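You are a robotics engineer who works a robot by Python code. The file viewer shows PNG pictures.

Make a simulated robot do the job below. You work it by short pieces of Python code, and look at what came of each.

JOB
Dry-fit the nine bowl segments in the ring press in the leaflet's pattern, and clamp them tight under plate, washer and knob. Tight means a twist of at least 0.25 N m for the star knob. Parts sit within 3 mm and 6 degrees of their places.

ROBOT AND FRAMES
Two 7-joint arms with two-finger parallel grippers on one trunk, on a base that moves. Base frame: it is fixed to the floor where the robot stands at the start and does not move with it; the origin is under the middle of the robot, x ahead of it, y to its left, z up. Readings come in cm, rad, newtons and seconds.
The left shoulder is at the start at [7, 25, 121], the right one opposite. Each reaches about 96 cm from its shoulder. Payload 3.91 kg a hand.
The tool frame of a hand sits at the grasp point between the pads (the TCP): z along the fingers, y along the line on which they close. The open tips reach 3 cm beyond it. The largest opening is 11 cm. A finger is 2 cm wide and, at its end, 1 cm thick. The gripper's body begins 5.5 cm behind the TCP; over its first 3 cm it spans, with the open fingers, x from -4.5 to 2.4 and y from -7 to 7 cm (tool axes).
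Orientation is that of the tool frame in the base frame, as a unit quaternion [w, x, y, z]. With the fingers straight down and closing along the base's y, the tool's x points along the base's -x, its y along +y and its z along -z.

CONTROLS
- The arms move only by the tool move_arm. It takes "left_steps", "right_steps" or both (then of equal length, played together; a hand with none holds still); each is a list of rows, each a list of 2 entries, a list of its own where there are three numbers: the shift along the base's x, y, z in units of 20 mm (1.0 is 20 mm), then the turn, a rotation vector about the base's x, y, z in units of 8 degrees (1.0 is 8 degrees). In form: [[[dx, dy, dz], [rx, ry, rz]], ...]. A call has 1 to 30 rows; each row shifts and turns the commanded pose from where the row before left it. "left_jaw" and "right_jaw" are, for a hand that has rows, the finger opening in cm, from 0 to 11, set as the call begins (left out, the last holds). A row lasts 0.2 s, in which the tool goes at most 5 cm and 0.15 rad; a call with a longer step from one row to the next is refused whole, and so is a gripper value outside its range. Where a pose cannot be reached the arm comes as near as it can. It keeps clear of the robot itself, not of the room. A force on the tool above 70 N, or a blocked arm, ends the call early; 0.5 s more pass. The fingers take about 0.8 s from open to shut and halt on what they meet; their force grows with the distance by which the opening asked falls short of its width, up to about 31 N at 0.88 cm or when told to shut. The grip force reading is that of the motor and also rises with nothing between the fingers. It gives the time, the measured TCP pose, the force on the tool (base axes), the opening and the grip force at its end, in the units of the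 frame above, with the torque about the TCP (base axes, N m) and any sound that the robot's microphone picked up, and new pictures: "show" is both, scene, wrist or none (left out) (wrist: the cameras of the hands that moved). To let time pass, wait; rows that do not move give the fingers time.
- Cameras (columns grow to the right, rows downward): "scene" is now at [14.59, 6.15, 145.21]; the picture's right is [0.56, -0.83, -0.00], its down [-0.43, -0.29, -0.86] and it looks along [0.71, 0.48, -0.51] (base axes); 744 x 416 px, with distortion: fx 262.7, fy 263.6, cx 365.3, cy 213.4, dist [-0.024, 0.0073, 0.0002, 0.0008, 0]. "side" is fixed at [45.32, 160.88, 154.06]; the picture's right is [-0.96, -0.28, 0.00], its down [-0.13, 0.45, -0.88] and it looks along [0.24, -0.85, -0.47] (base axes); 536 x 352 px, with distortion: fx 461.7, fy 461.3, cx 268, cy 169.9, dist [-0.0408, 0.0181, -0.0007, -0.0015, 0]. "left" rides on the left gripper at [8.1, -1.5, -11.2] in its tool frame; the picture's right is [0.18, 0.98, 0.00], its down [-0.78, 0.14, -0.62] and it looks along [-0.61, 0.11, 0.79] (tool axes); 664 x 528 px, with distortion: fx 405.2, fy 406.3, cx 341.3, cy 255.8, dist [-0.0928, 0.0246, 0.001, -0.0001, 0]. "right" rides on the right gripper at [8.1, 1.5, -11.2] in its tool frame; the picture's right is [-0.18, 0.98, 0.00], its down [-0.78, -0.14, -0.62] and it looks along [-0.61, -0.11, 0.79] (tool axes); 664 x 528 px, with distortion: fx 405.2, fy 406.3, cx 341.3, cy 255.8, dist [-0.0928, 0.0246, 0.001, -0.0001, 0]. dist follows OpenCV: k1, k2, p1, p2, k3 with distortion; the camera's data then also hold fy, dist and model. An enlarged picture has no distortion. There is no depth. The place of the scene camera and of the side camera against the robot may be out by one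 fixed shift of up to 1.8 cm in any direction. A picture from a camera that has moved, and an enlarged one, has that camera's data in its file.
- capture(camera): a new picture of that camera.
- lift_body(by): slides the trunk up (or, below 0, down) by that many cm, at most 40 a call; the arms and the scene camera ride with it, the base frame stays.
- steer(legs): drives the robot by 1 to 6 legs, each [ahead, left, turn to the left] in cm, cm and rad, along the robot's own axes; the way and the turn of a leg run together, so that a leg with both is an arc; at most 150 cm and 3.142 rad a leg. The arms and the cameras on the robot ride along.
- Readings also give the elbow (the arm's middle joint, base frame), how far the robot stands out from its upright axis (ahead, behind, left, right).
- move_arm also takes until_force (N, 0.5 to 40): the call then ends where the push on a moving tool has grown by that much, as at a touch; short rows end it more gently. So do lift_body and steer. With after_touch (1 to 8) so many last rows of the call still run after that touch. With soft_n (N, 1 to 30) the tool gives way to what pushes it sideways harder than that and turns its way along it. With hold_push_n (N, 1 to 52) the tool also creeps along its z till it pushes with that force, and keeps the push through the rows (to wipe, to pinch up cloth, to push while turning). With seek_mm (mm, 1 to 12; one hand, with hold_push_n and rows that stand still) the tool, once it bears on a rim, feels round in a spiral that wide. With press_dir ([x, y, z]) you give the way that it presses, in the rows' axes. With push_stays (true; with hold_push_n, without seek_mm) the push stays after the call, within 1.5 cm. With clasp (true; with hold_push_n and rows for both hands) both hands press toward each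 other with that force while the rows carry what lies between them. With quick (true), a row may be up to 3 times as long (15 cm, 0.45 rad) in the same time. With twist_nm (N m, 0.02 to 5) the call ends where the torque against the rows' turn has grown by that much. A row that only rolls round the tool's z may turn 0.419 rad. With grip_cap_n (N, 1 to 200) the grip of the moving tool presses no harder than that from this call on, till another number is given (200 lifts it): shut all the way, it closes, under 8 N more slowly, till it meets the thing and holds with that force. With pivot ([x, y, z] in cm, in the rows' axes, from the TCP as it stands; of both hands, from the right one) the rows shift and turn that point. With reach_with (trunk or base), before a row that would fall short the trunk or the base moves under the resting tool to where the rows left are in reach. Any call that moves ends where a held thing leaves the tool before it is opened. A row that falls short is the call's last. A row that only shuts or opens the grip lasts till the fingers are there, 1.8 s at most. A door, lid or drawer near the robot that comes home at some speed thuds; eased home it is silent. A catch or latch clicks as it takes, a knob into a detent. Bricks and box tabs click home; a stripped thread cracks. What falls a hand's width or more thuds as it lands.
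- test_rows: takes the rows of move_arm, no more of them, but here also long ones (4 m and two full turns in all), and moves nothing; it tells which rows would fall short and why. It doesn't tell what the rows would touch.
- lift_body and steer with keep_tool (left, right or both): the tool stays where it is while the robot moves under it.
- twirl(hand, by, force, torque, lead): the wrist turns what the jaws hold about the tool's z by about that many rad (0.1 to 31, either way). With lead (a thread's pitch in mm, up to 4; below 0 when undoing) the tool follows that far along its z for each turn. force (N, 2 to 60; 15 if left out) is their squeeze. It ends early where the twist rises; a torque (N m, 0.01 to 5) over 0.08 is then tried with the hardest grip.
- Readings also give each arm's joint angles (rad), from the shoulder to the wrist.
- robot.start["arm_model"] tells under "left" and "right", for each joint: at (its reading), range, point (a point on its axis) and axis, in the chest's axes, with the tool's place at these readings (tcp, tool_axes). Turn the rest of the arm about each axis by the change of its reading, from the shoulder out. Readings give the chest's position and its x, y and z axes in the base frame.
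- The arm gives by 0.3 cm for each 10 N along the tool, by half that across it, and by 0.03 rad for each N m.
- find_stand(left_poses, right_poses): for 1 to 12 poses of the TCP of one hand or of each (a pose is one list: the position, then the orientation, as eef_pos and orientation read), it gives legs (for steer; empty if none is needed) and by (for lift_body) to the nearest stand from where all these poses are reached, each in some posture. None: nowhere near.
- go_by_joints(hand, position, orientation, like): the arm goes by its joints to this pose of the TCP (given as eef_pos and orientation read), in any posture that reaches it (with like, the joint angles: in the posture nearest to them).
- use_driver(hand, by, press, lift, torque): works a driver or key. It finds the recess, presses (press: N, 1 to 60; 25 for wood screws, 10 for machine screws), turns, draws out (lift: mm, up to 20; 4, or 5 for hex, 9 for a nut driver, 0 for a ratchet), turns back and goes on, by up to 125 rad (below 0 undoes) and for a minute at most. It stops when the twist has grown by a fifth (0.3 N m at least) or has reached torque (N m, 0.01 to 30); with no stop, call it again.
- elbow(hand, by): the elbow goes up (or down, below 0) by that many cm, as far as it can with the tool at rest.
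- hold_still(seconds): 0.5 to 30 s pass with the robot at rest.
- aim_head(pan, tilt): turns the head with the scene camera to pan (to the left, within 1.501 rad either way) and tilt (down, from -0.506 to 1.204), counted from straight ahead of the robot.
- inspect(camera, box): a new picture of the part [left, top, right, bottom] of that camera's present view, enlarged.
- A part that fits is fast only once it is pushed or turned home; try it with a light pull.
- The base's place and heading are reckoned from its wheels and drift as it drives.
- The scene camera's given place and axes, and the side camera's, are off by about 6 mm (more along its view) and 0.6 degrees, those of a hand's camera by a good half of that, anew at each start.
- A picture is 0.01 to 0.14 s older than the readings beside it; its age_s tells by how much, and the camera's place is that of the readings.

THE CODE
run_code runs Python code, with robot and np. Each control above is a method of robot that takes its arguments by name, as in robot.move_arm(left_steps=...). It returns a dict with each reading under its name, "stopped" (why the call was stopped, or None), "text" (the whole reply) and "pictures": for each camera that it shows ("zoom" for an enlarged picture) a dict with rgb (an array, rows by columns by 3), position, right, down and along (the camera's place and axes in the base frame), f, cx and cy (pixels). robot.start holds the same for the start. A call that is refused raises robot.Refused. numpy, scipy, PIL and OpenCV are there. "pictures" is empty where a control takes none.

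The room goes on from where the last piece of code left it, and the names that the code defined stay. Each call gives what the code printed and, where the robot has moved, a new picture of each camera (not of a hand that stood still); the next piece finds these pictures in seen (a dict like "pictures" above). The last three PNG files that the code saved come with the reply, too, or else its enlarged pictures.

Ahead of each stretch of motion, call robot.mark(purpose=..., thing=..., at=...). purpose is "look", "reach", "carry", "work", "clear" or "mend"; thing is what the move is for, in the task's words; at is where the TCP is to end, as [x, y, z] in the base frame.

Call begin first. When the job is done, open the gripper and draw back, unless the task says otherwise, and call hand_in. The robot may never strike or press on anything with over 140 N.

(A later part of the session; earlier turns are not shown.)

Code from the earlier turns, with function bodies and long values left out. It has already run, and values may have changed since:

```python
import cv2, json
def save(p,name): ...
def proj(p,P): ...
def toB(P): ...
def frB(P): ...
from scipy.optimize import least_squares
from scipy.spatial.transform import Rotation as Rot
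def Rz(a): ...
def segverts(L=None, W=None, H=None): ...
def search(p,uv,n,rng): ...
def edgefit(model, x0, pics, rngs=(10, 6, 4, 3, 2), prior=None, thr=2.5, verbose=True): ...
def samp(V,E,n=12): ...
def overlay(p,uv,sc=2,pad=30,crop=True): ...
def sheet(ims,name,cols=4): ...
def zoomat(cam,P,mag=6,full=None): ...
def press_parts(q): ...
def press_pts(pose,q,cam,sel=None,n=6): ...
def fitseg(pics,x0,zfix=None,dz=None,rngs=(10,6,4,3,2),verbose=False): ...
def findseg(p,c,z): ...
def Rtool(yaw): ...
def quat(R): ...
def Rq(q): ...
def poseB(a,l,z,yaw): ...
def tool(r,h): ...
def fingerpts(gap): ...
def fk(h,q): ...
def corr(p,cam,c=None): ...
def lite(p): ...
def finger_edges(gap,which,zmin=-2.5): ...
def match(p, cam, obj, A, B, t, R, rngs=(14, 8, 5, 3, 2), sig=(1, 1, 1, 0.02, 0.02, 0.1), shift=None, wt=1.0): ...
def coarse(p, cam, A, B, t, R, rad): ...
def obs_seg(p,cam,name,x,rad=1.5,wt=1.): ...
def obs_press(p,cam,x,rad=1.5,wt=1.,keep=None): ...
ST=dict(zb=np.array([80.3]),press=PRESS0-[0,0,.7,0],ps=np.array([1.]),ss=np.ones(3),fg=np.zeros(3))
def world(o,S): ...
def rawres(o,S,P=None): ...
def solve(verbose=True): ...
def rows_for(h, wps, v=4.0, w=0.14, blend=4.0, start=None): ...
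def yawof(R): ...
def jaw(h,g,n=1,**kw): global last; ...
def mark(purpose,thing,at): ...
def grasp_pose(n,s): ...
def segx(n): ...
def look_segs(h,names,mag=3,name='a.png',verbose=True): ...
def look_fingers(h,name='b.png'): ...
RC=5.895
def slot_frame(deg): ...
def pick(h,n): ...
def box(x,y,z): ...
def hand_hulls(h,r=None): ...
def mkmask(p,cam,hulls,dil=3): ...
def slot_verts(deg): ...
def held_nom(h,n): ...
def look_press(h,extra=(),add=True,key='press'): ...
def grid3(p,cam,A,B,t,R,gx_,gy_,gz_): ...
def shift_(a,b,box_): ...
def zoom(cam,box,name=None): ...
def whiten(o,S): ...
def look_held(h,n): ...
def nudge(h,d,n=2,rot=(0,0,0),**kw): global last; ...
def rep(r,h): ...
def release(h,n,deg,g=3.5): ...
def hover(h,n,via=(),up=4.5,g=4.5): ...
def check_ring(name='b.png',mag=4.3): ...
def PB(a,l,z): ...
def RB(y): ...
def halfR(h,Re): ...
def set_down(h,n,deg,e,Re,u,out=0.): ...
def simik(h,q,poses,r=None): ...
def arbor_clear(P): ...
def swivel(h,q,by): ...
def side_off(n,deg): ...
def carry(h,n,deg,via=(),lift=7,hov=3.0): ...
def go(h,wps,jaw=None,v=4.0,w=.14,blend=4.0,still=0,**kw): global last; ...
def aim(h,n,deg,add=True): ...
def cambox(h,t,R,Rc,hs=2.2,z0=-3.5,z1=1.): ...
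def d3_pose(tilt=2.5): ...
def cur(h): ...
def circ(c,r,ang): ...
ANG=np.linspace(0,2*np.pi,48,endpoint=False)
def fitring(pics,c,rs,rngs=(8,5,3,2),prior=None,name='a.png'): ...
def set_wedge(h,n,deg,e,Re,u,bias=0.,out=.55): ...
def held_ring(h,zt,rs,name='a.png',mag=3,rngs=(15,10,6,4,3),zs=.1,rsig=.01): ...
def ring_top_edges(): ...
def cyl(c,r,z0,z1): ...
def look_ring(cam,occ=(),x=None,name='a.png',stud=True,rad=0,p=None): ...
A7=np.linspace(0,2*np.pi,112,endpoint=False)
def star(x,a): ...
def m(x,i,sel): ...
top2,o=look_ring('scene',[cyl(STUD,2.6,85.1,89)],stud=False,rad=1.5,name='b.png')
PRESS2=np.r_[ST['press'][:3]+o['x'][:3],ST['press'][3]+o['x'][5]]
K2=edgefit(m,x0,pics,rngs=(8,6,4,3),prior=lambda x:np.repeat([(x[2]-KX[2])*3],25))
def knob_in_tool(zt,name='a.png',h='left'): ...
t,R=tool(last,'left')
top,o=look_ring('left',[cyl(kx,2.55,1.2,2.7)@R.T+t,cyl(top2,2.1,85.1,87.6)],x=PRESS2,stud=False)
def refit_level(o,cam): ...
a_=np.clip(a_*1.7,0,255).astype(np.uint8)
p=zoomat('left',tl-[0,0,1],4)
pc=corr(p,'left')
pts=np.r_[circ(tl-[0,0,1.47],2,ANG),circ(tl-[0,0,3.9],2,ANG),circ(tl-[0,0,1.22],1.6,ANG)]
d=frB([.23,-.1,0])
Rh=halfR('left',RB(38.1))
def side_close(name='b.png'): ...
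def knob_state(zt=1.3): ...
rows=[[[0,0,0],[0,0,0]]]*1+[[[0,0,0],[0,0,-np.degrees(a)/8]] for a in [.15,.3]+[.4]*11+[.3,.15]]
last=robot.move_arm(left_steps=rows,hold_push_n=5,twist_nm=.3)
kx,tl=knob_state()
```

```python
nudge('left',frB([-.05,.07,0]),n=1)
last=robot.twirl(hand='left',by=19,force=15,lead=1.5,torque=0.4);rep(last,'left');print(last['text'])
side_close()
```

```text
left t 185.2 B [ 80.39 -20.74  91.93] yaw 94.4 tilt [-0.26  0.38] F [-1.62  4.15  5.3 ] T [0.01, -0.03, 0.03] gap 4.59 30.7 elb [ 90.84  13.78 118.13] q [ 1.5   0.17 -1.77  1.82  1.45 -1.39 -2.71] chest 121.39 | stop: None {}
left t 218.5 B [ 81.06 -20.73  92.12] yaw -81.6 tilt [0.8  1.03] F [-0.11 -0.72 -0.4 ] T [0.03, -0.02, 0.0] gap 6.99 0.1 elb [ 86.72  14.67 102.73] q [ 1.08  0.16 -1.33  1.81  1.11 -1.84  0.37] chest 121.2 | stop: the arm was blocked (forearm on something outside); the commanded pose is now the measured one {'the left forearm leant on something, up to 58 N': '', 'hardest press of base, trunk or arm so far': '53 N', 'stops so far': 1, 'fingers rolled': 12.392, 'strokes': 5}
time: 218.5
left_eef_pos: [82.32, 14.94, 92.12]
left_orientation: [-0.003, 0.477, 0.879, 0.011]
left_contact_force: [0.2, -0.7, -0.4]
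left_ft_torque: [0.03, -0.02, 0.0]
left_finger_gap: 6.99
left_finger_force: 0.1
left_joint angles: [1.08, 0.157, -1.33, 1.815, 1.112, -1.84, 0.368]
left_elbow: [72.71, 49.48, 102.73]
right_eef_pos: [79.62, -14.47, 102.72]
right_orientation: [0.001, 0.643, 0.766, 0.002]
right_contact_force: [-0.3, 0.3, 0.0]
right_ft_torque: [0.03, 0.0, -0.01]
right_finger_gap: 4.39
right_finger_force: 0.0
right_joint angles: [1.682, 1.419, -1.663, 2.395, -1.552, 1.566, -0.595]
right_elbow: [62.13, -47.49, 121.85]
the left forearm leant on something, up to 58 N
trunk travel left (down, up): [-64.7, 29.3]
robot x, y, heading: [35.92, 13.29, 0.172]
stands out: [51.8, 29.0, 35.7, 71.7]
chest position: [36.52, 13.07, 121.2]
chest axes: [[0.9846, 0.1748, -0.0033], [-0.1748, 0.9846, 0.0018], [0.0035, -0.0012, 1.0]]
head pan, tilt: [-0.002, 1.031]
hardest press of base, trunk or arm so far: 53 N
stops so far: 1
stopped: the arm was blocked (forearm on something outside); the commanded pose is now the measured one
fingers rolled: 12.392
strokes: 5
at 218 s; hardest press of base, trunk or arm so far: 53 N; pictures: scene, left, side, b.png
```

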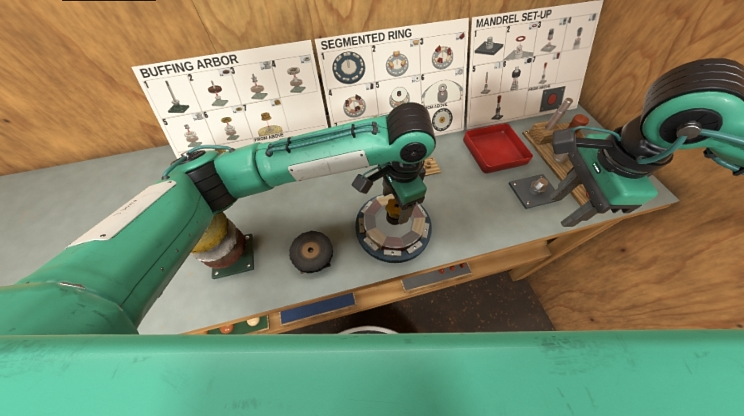

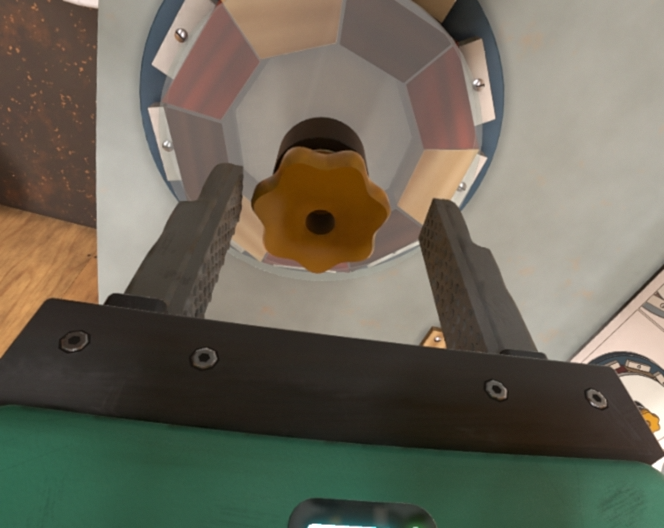

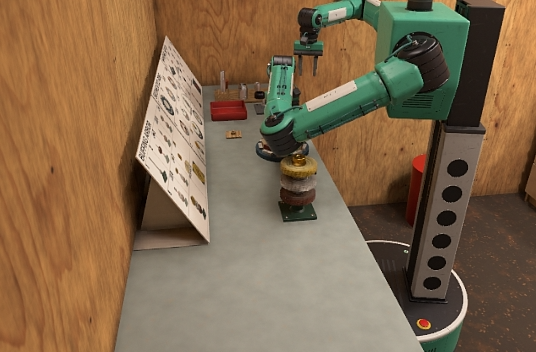

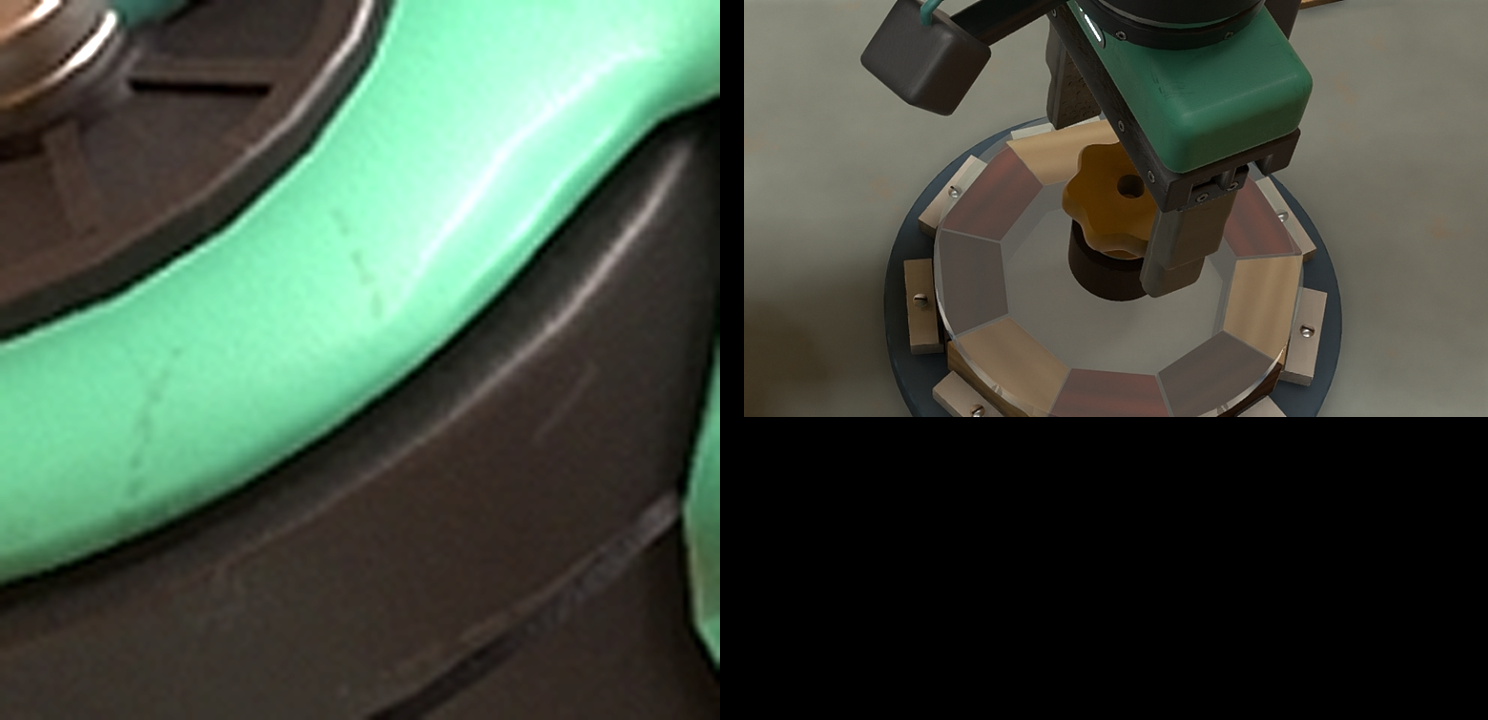

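```python
mark('mend','star knob',tool(last,'left')[0])
last=robot.elbow(hand='left',by=16);rep(last,'left')
sheet([zoom('side',[255,140,345,225])['rgb'],zoom('scene',[150,195,290,285])['rgb']],'d.png')
def knob_in_tool(zt,name='a.png',h='left',rad=.9):
    t,R=tool(last,h);p=zoomat(h,t+R@[0,0,zt],2.8);mkmask(p,h,hand_hulls(h),3);pc=corr(p,h);sh_=K2[4:]
    def pts(x,d): y=np.r_[x,sh_];return np.r_[star(y,A7+d),circ(y,y[7],ANG+d)]
    def mm(x,i,sel): return proj(pc,pts(x,0)@R.T+t),proj(pc,pts(x,.005)@R.T+t),1
    x0=np.array([0,0,zt,0.]);g_=np.arange(-rad,rad+.01,.04);x0[:3]+=grid3(p,h,circ(x0,.53,ANG),circ(x0,.53,ANG+.01),t,R,g_,g_,[0])@R
    best=(-1,0)
    for a in np.radians(np.arange(-25,26,1.5)):
        x0[3]=a;A,B,_=mm(x0,0,1);d=B-A;d/=np.linalg.norm(d,axis=1)[:,None];s=np.minimum(search(pc,A,np.c_[-d[:,1],d[:,0]],4)[1],15).sum()
        if s>best[0]: best=(s,a)
    x0[3]=best[1]
    x=edgefit(mm,x0,[pc],rngs=(8,6,4,3),prior=lambda x:np.repeat([(x[2]-zt)*1.5],25));print('knob (tool)',x[:3],np.degrees(x[3]))
    sheet([overlay(p,mm(x,0,1)[0],1.2,40)],name);return x
kx=knob_in_tool(1.8,'c.png');t,R=tool(last,'left');print('knob top',toB(t+R@kx[:3]));side_close()
```

```text
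left t 219.8 B [ 81.05 -20.73  92.15] yaw -81.6 tilt [0.73 1.12] F [ 0.22  0.23 -0.3 ] T [0.0, 0.0, 0.03] gap 6.99 0.0 elb [ 91.17  13.94 117.97] q [ 1.5   0.17 -1.76  1.81  1.44 -1.42  0.49] chest 121.16 | stop: None {'the left forearm leant on something, up to 14 N': '', 'hardest press of base, trunk or arm so far': '53 N', 'stops so far': 1}
 fit: n 185 med 0.42
knob (tool) [-0.09 -0.55  1.73] 20.195180465818073
knob top [ 80.53 -20.86  90.41]
at 220 s; hardest press of base, trunk or arm so far: 53 N; pictures: scene, side, d.png, c.png, b.png
```

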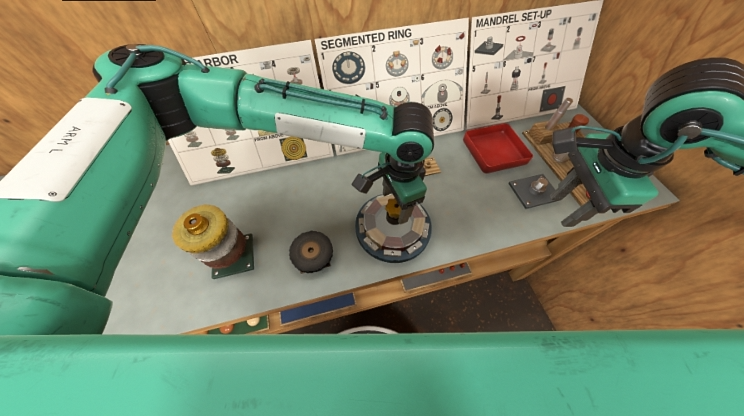

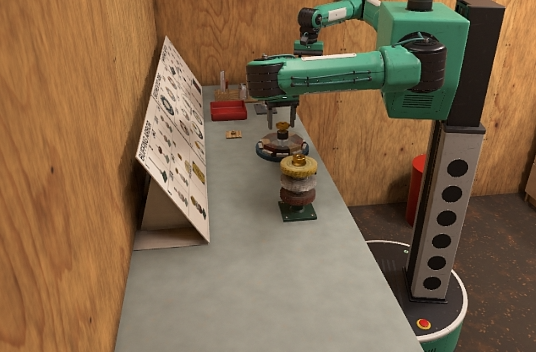

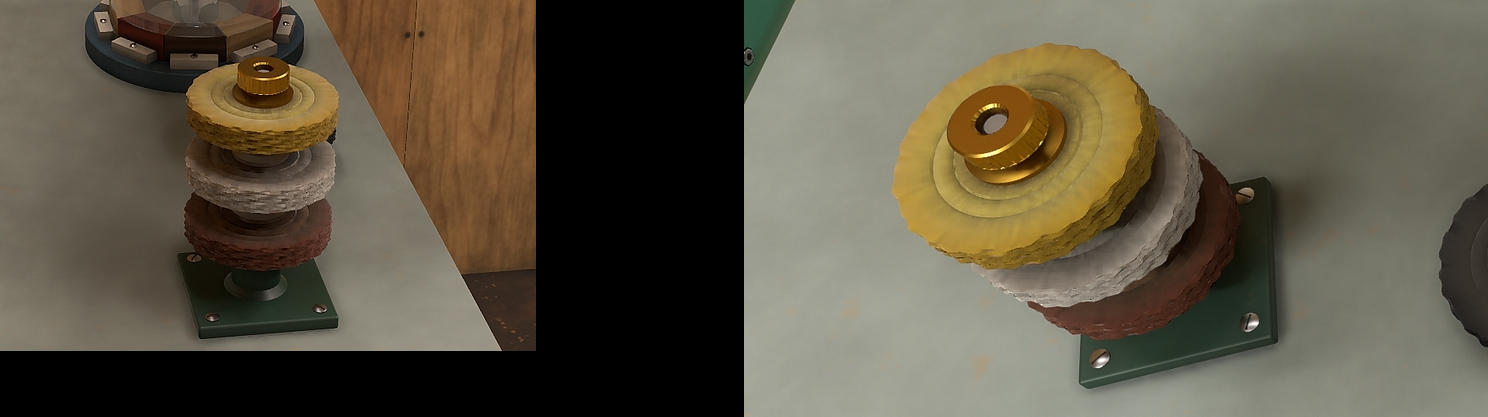

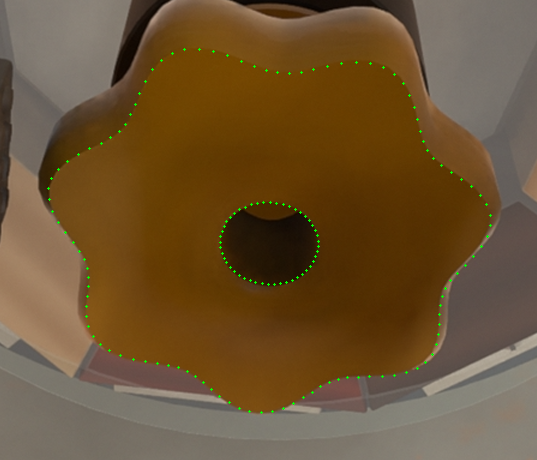

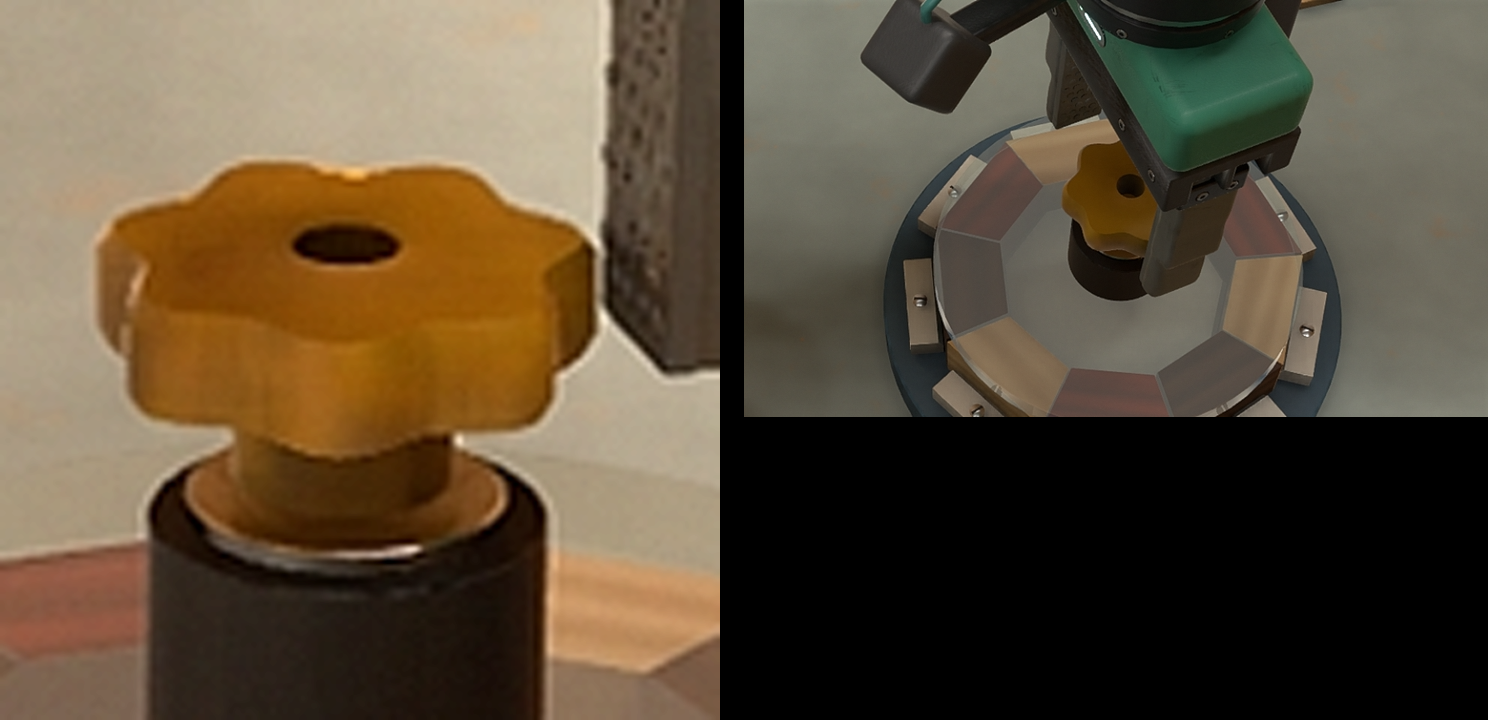

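```python
def roll_rows(a,mx=.4):
    n=1
    while True:
        k=np.arange(n);sp=np.minimum(1,np.minimum(k+1,n-k)/2.5)
        if sp.sum()*mx>=abs(a): break
        n+=1
    return [[[0,0,0],[0,0,float(np.degrees(x)/8)]] for x in sp/sp.sum()*a]
def play(rows,**kw):
    global last
    tx=robot.test_rows(left_steps=rows)['text'];assert tx.startswith('every'),tx
    last=robot.move_arm(left_steps=rows,**kw);rep(last,'left');return last
t,R=tool(last,'left');c=t+R@kx[:3];d=c+[0,0,1.3]-t;mark('work','star knob',c+[0,0,1.0])
lev=Rot.from_rotvec(np.cross(R[:,2],[0,0,-1.]));rv=(Rot.from_rotvec([0,0,.26])*lev).as_rotvec()
rows=[[(d/2/2).tolist(),(rv/2/np.radians(8)).tolist()]]*2+roll_rows(np.radians(134.1)-.26)
play(rows,left_jaw=6.2)
kx=knob_in_tool(1.3,'c.png')
```

```text
left t 222.0 B [ 80.52 -21.    91.61] yaw 52.5 tilt [-0.11  0.44] F [0.03 0.54 0.2 ] T [-0.01, -0.03, -0.01] gap 6.21 0.0 elb [ 90.38  14.63 112.54] q [ 1.35  0.18 -1.62  1.82  1.34 -1.54  2.81] chest 121.31 | stop: None {'hardest press of base, trunk or arm so far': '53 N', 'stops so far': 1}
 fit: n 181 med 0.36
knob (tool) [-0.02  0.03  1.33] -0.261203450459653
at 222 s; hardest press of base, trunk or arm so far: 53 N; pictures: scene, left, side, c.png
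```

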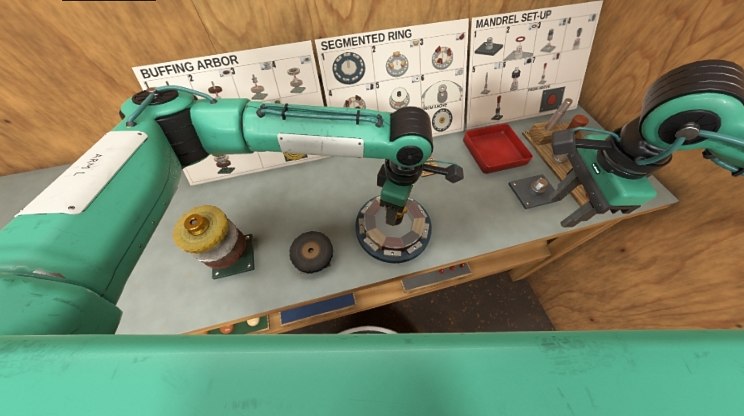

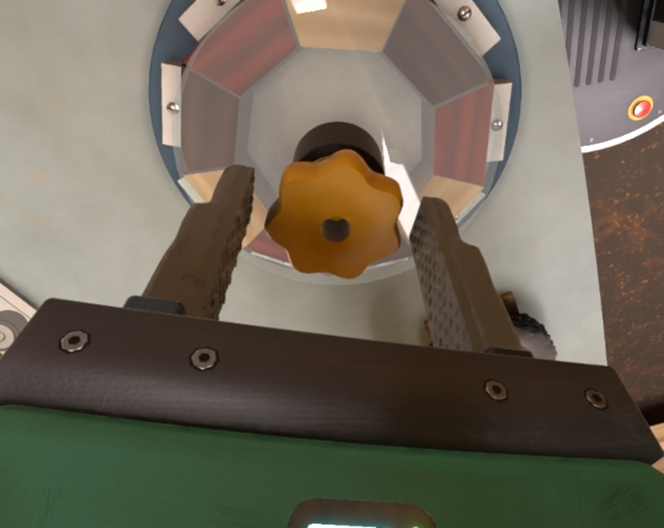

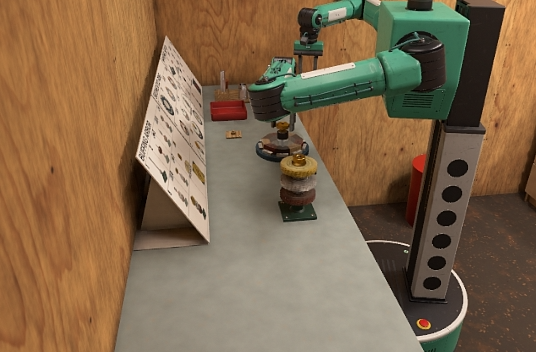

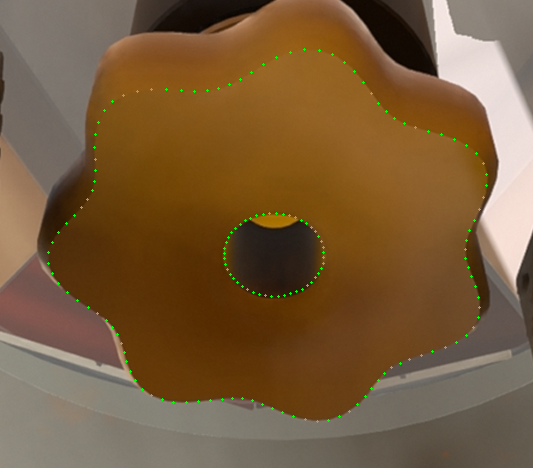

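```python
t,R=tool(last,'left');o=simik('left',last['left_joint angles'],[(t,Rz(-a)@R) for a in np.linspace(.1,5.386,40)]);print([round(P[3][2],1) for q,P,_ in o[::5]])
jaw('left',0,grip_cap_n=12)
play(roll_rows(-5.386),hold_push_n=3,twist_nm=.2)
side_close()
```

```text
[np.float64(112.9), np.float64(114.4), np.float64(115.8), np.float64(116.9), np.float64(117.9), np.float64(118.8), np.float64(119.5), np.float64(120.2)]
left t 223.6 B [ 80.52 -20.96  91.64] yaw 52.5 tilt [0.06 0.25] F [-0.66 -0.47 -0.9 ] T [0.03, -0.01, -0.01] gap 4.6 10.3 elb [ 90.48  14.78 112.83] q [ 1.35  0.19 -1.62  1.82  1.34 -1.54  2.82] chest 121.3 | stop: None {'left_mean force': [0.18, 0.08, 0.17], 'right_mean force': [0.04, -0.15, -0.02], 'hardest press of base, trunk or arm so far': '53 N', 'stops so far': 1}
left t 227.4 B [ 80.51 -20.91  91.53] yaw 103.7 tilt [-0.13  0.34] F [-0.2   0.53  3.  ] T [-0.04, -0.11, 0.02] gap 4.6 10.3 elb [ 90.9   13.73 118.58] q [ 1.51  0.16 -1.79  1.82  1.46 -1.37 -2.55] chest 121.31 | stop: None {'hardest press of base, trunk or arm so far': '53 N', 'stops so far': 1}
at 227 s; hardest press of base, trunk or arm so far: 53 N; pictures: scene, left, side, b.png
```

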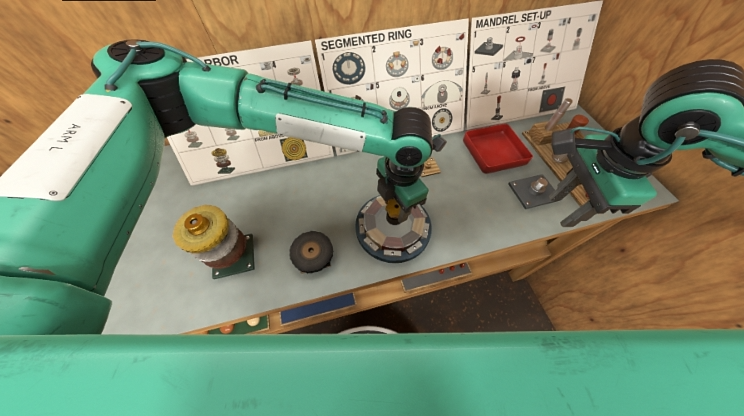

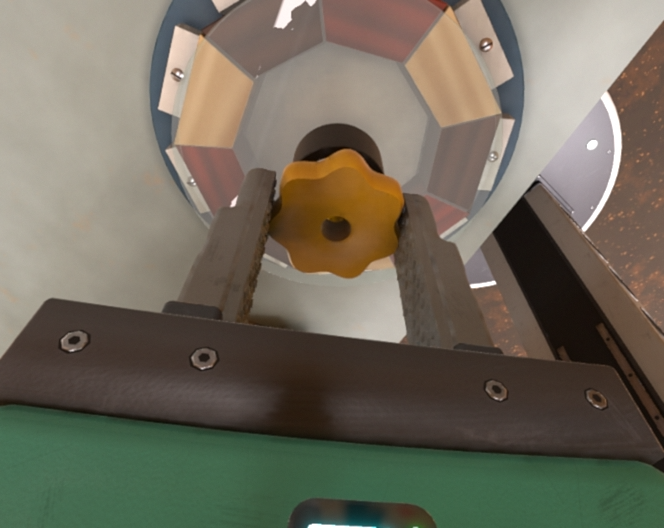

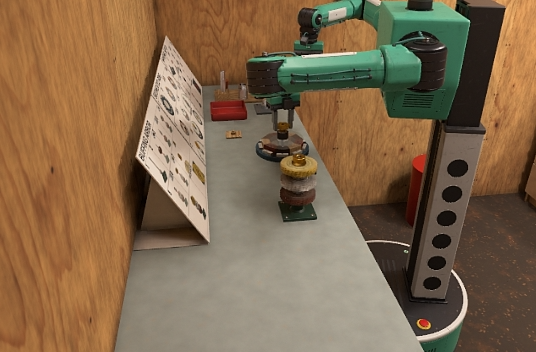

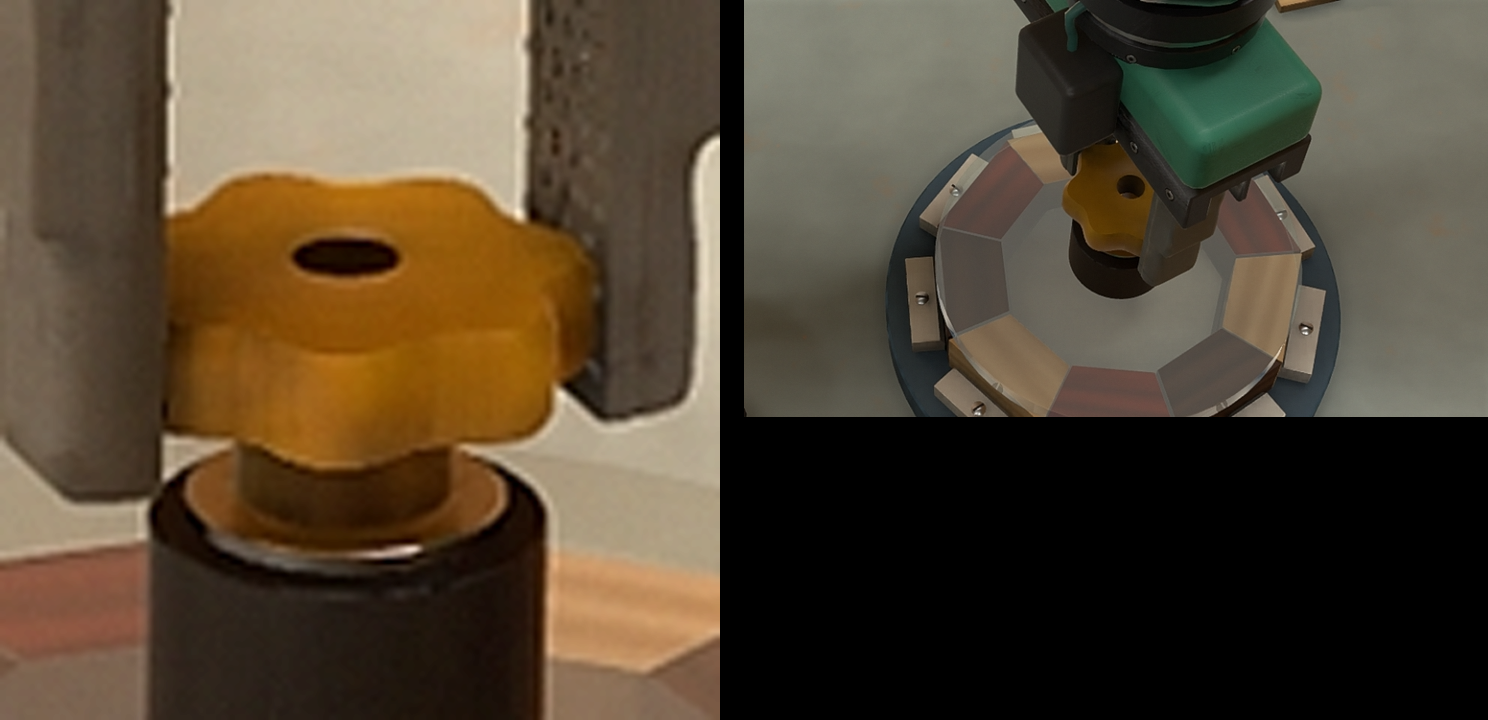

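```python
jaw('left',6.2)
last=robot.elbow(hand='left',by=8);rep(last,'left')
play(roll_rows(5.386));assert not last['stopped'] and last['left_elbow'][2]>108
kx=knob_in_tool(1.3,'c.png');assert np.linalg.norm(kx[:2])<.2
jaw('left',0)
play(roll_rows(-5.386,.3),hold_push_n=3,twist_nm=.2)
side_close()
```

```text
left t 228.0 B [ 80.62 -20.81  91.46] yaw 104.0 tilt [-0.2   0.43] F [ 0.69 -0.42  0.1 ] T [-0.01, -0.02, 0.01] gap 6.2 0.0 elb [ 91.05  13.73 118.53] q [ 1.51  0.16 -1.79  1.82  1.46 -1.37 -2.54] chest 121.3 | stop: None {'left_mean force': [-0.08, 0.37, 1.18], 'right_mean force': [-0.11, 0.23, -0.08], 'hardest press of base, trunk or arm so far': '53 N', 'stops so far': 1}
left t 229.2 B [ 80.61 -20.8   91.48] yaw 104.3 tilt [-0.21  0.43] F [-0.09  0.04  0.2 ] T [0.02, 0.0, 0.01] gap 6.2 0.0 elb [ 90.26  11.05 127.03] q [ 1.75  0.08 -2.02  1.82  1.65 -1.11 -2.53] chest 120.93 | stop: None {'hardest press of base, trunk or arm so far': '53 N', 'stops so far': 1}
left t 232.8 B [ 80.64 -20.78  91.49] yaw 52.8 tilt [-0.25  0.06] F [0.61 0.6  0.8 ] T [0.03, 0.01, 0.0] gap 6.2 0.0 elb [ 86.42   6.08 135.52] q [ 1.97 -0.07 -2.27  1.82  1.9  -0.81  2.78] chest 121.16 | stop: None {'hardest press of base, trunk or arm so far': '53 N', 'stops so far': 1}
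 fit: n 184 med 0.35
knob (tool) [-0.01 -0.    1.26] 0.21436589798353844
left t 233.9 B [ 80.62 -20.75  91.47] yaw 52.5 tilt [-0.06  0.22] F [ 0.09  1.39 -0.4 ] T [0.07, -0.04, -0.01] gap 4.63 11.7 elb [ 86.33   6.27 135.44] q [ 1.97 -0.07 -2.27  1.82  1.89 -0.81  2.78] chest 121.16 | stop: None {'left_mean force': [-0.33, 0.47, 0.0], 'right_mean force': [-0.06, -0.06, 0.05], 'hardest press of base, trunk or arm so far': '53 N', 'stops so far': 1}
left t 236.5 B [ 80.47 -20.97  91.37] yaw -83.2 tilt [-0.09 -0.07] F [-0.31  0.03 -0.3 ] T [-0.04, 0.01, -0.17] gap 4.62 10.9 elb [ 90.18  10.4  128.29] q [ 1.77  0.07 -2.06  1.82  1.66 -1.06  0.48] chest 121.16 | stop: stopped in row 10 (left hand): the torque grew by the amount asked; the commanded pose is now the measured one {'hardest press of base, trunk or arm so far': '53 N', 'stops so far': 1}
at 236 s; hardest press of base, trunk or arm so far: 53 N; pictures: scene, left, side, c.png, b.png
```

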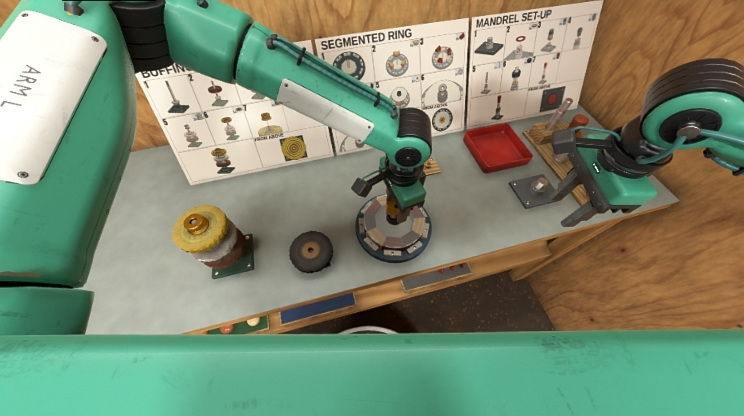

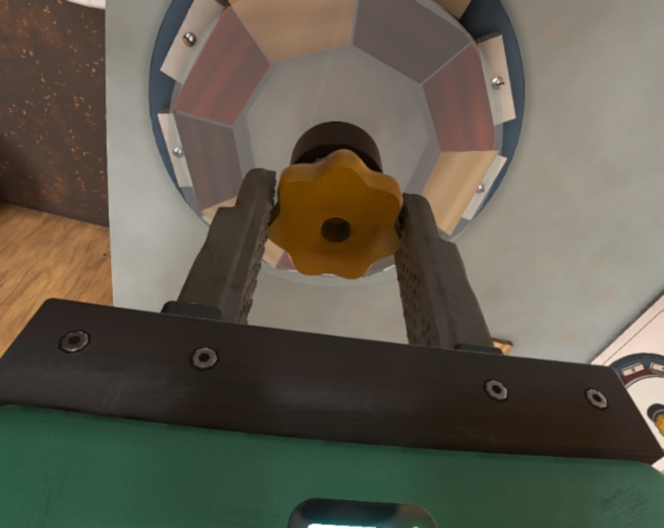

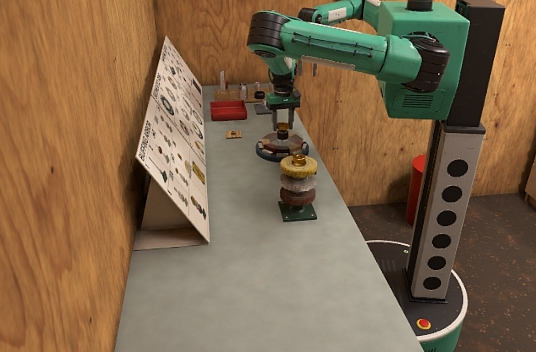

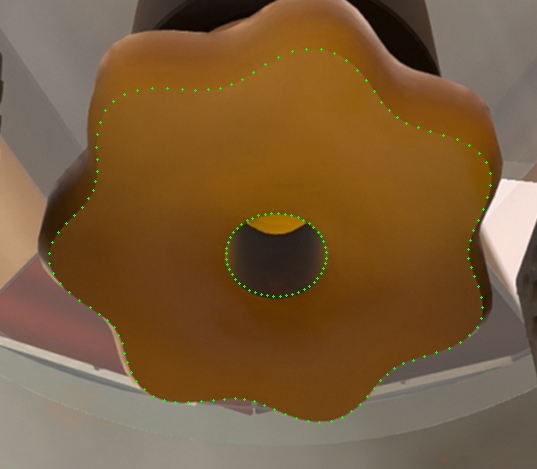

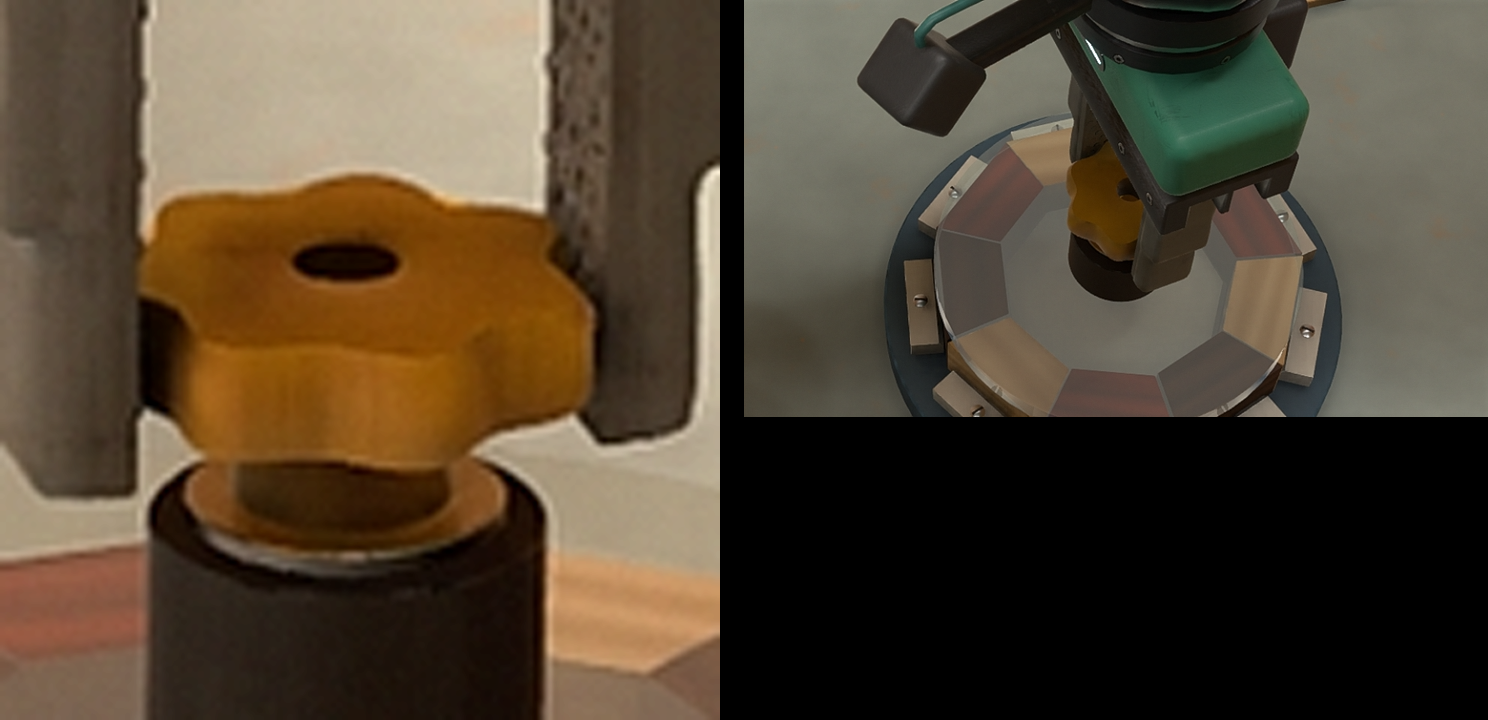

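```python
jaw('left',0,n=2,grip_cap_n=200);k0=knob_in_tool(1.3,'c.png');tz=last['left_ft_torque'][2]
play([[[0,0,0],[0,0,-np.degrees(.025)/8]]]*24,twist_nm=float(np.clip(.45-tz,.3,.62)))
k1=knob_in_tool(1.3,'a.png');side_close()
```

```text
left t 236.9 B [ 80.47 -20.97  91.37] yaw -83.0 tilt [ 0.14 -0.19] F [-0.42 -0.69  0.6 ] T [-0.07, 0.06, -0.16] gap 4.58 29.3 elb [ 90.18  10.4  128.29] q [ 1.77  0.07 -2.06  1.82  1.66 -1.06  0.48] chest 121.16 | stop: None {'left_mean force': [-0.52, -0.36, -0.12], 'right_mean force': [-0.29, -0.14, 0.13], 'hardest press of base, trunk or arm so far': '53 N', 'stops so far': 1}
 fit: n 158 med 0.29
knob (tool) [ 0.   -0.02  1.31] -3.1532635762514754
left t 242.5 B [ 80.44 -21.    91.36] yaw -110.6 tilt [-0.06 -0.15] F [-0.76  1.23  0.6 ] T [0.04, 0.12, -0.38] gap 4.56 29.1 elb [ 89.85  10.87 128.02] q [ 1.76  0.08 -2.04  1.82  1.65 -1.08  0.01] chest 121.13 | stop: stopped in row 21 (left hand): the torque grew by the amount asked; the commanded pose is now the measured one {'hardest press of base, trunk or arm so far': '53 N', 'stops so far': 1}
 fit: n 159 med 0.2
knob (tool) [0.01 0.   1.29] -5.694255171297482
at 242 s; hardest press of base, trunk or arm so far: 53 N; pictures: scene, left, side, c.png, a.png, b.png
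```

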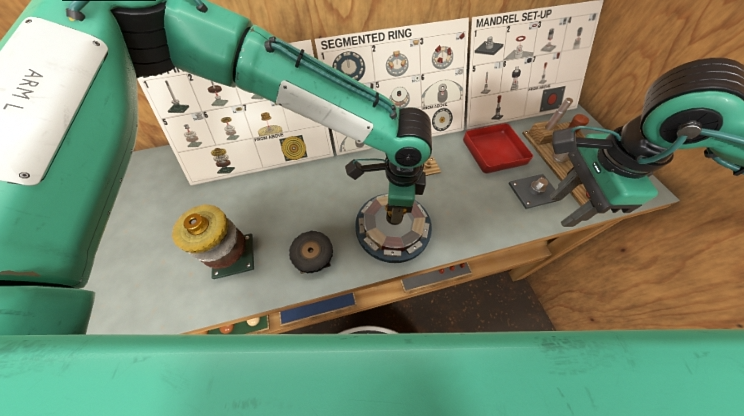

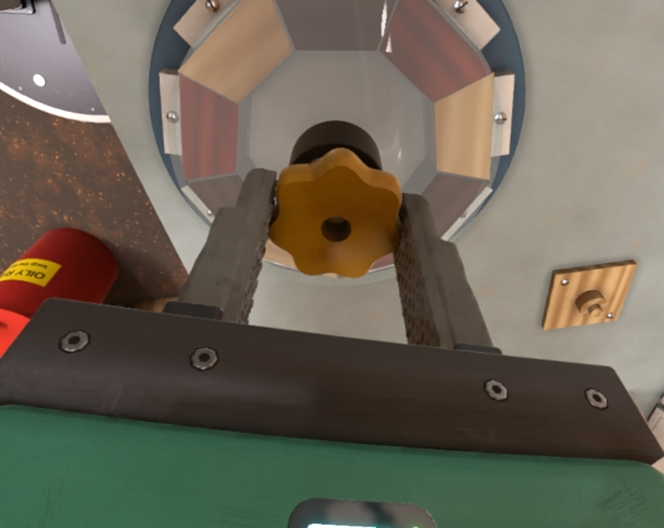

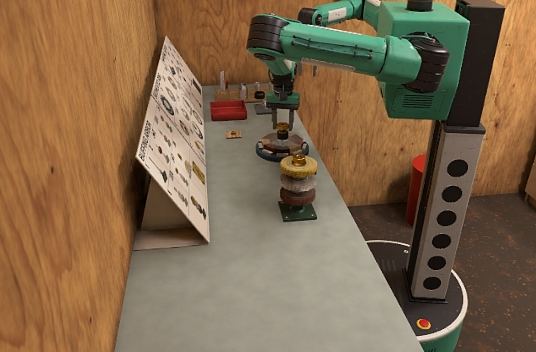

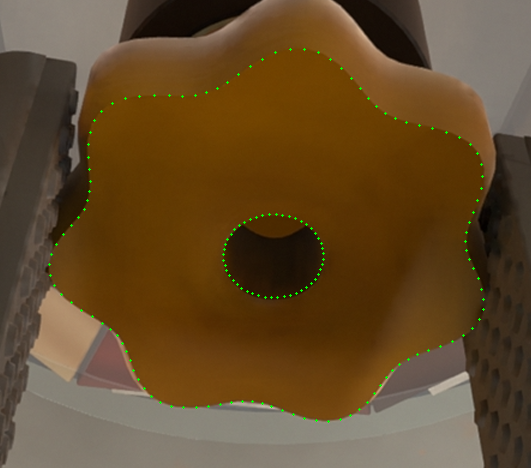

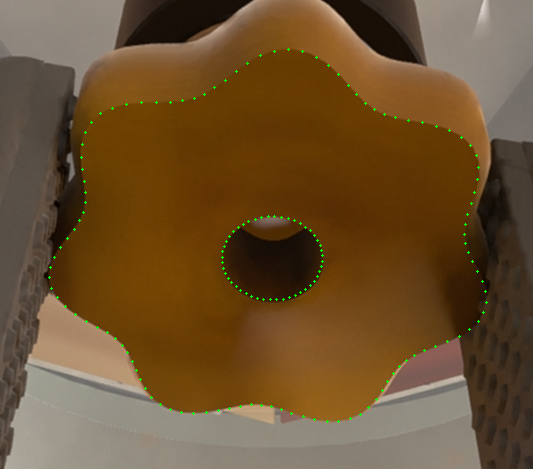

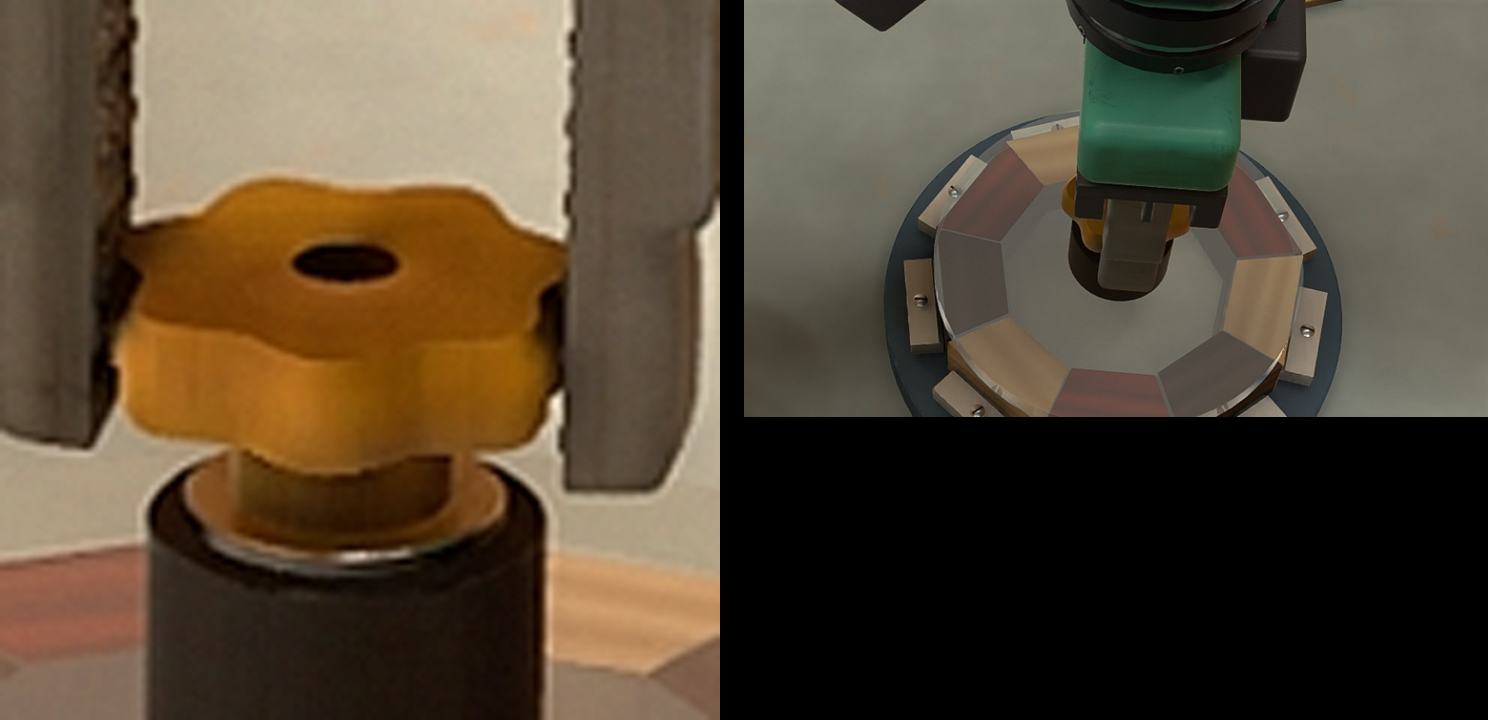

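```python
t,R=tool(last,'left');end=PB(84,-5,108);mark('clear','star knob',end)
jaw('left',7)
go('left',[(t+[0,0,7],None),(end,None)],blend=3)
p=zoomat('scene',top2-[0,0,4],4.3);top3,o=look_ring('scene',[cyl(top2,2.6,85.1,90.4)],x=PRESS2,stud=False,p=p,name='c.png')
pc=corr(p,'scene');c0=PRESS2[:3]+o['x'][:3];Rr=Rz(PRESS2[3])@Rot.from_rotvec(o['x'][3:]).as_matrix();pts=[]
for d in range(0,360,40):
    V=((segverts()+[RC*ST['ps'][0],0,0])@Rz(np.radians(d)).T)@Rr.T+c0;pts.append(samp(V,[(4,5),(5,6),(6,7),(7,4)],8)[0])
sheet([overlay(p,proj(pc,np.concatenate(pts)),2.5,45)],'a.png');save(zoomat('side',top2-[0,0,3],6),'b.png')
```

```text
left t 243.0 B [ 80.44 -21.    91.38] yaw -110.3 tilt [-0.11 -0.04] F [-0.06  0.58 -0.7 ] T [0.01, 0.01, 0.0] gap 6.98 0.0 elb [ 89.85  10.87 128.02] q [ 1.76  0.08 -2.04  1.82  1.65 -1.08  0.01] chest 121.14 | stop: None {'left_mean force': [0.04, 0.18, -0.04], 'right_mean force': [-0.21, -0.21, 0.13], 'hardest press of base, trunk or arm so far': '53 N', 'stops so far': 1}
 rows 9 arbor 28.6 elbow l 10.8 ikerr 0.00
left t 245.4 B [ 84.07  -5.01 108.12] yaw -110.2 tilt [-0.11 -0.04] F [-0.21 -0.45 -0.5 ] T [0.02, 0.02, 0.02] gap 6.98 0.0 elb [ 86.5   30.83 136.67] q [ 2.05  0.57 -1.93  2.13  1.88 -1.29 -0.22] chest 121.24 | stop: None {'hardest press of base, trunk or arm so far': '53 N', 'stops so far': 1}
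ring scene 0.96 417 [-0.01 -0.02 -0.02] [-0.02 -0.04 -0.04] stud top [ 80.32 -20.87  89.07]
at 245 s; hardest press of base, trunk or arm so far: 53 N; pictures: scene, left, side, c.png, a.png, b.png
```

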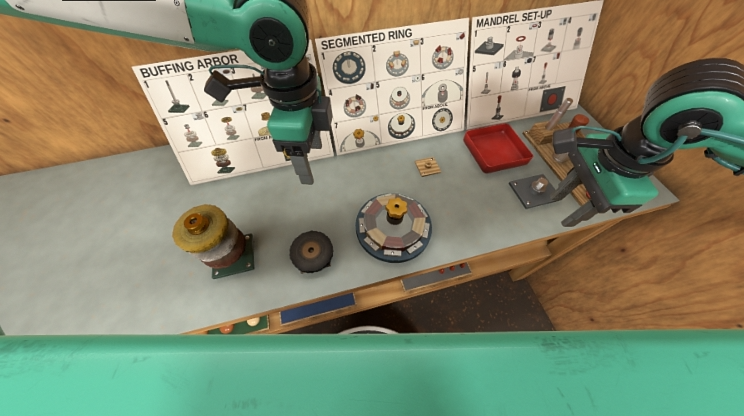

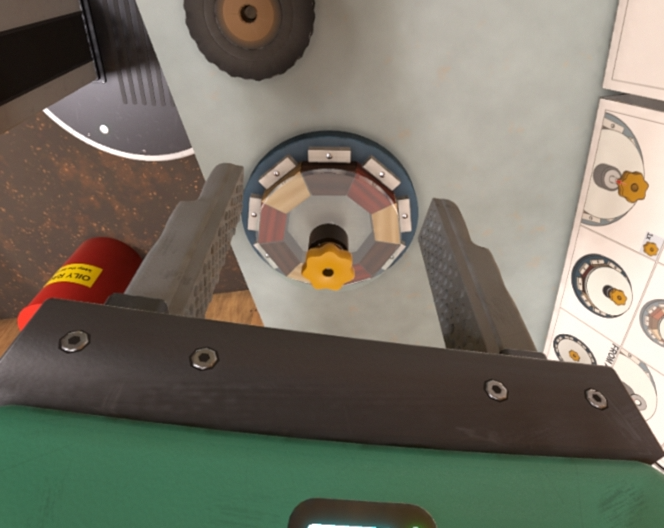

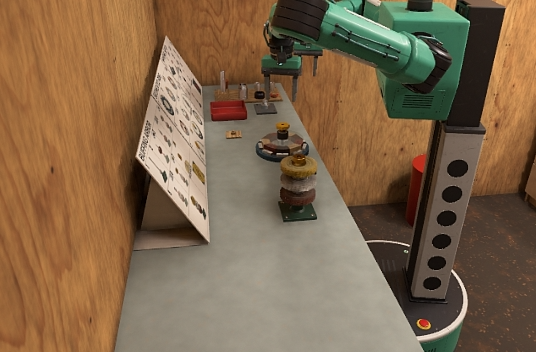

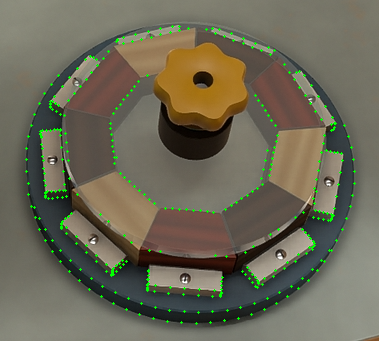

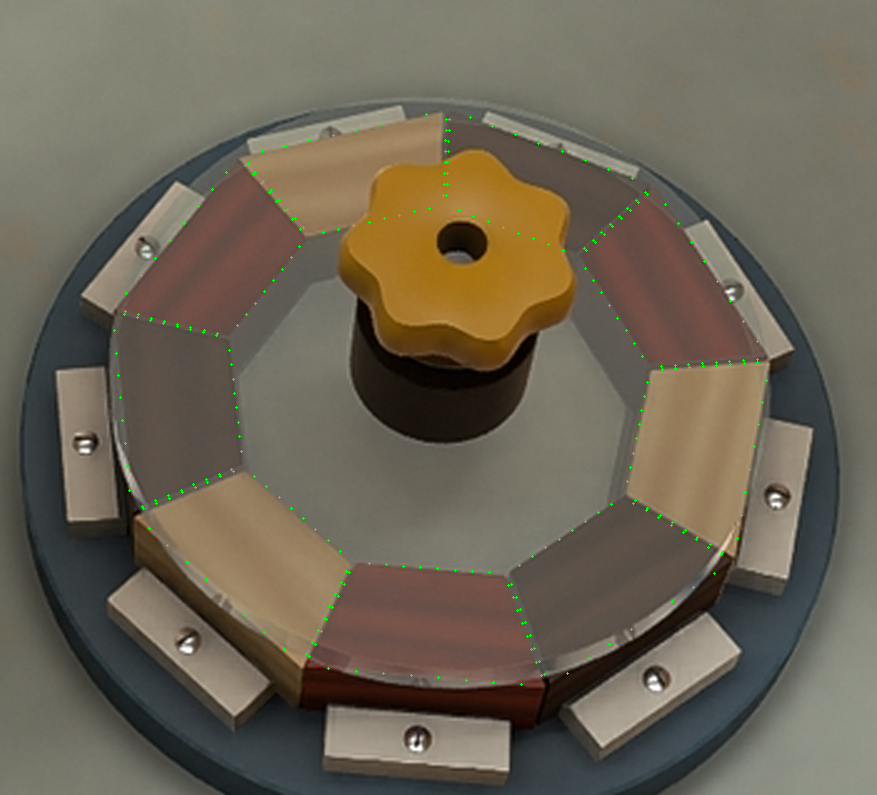

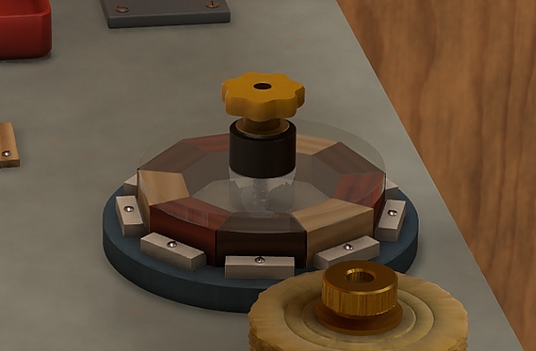

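Request:
hand_in()

```text
Handed in.
```

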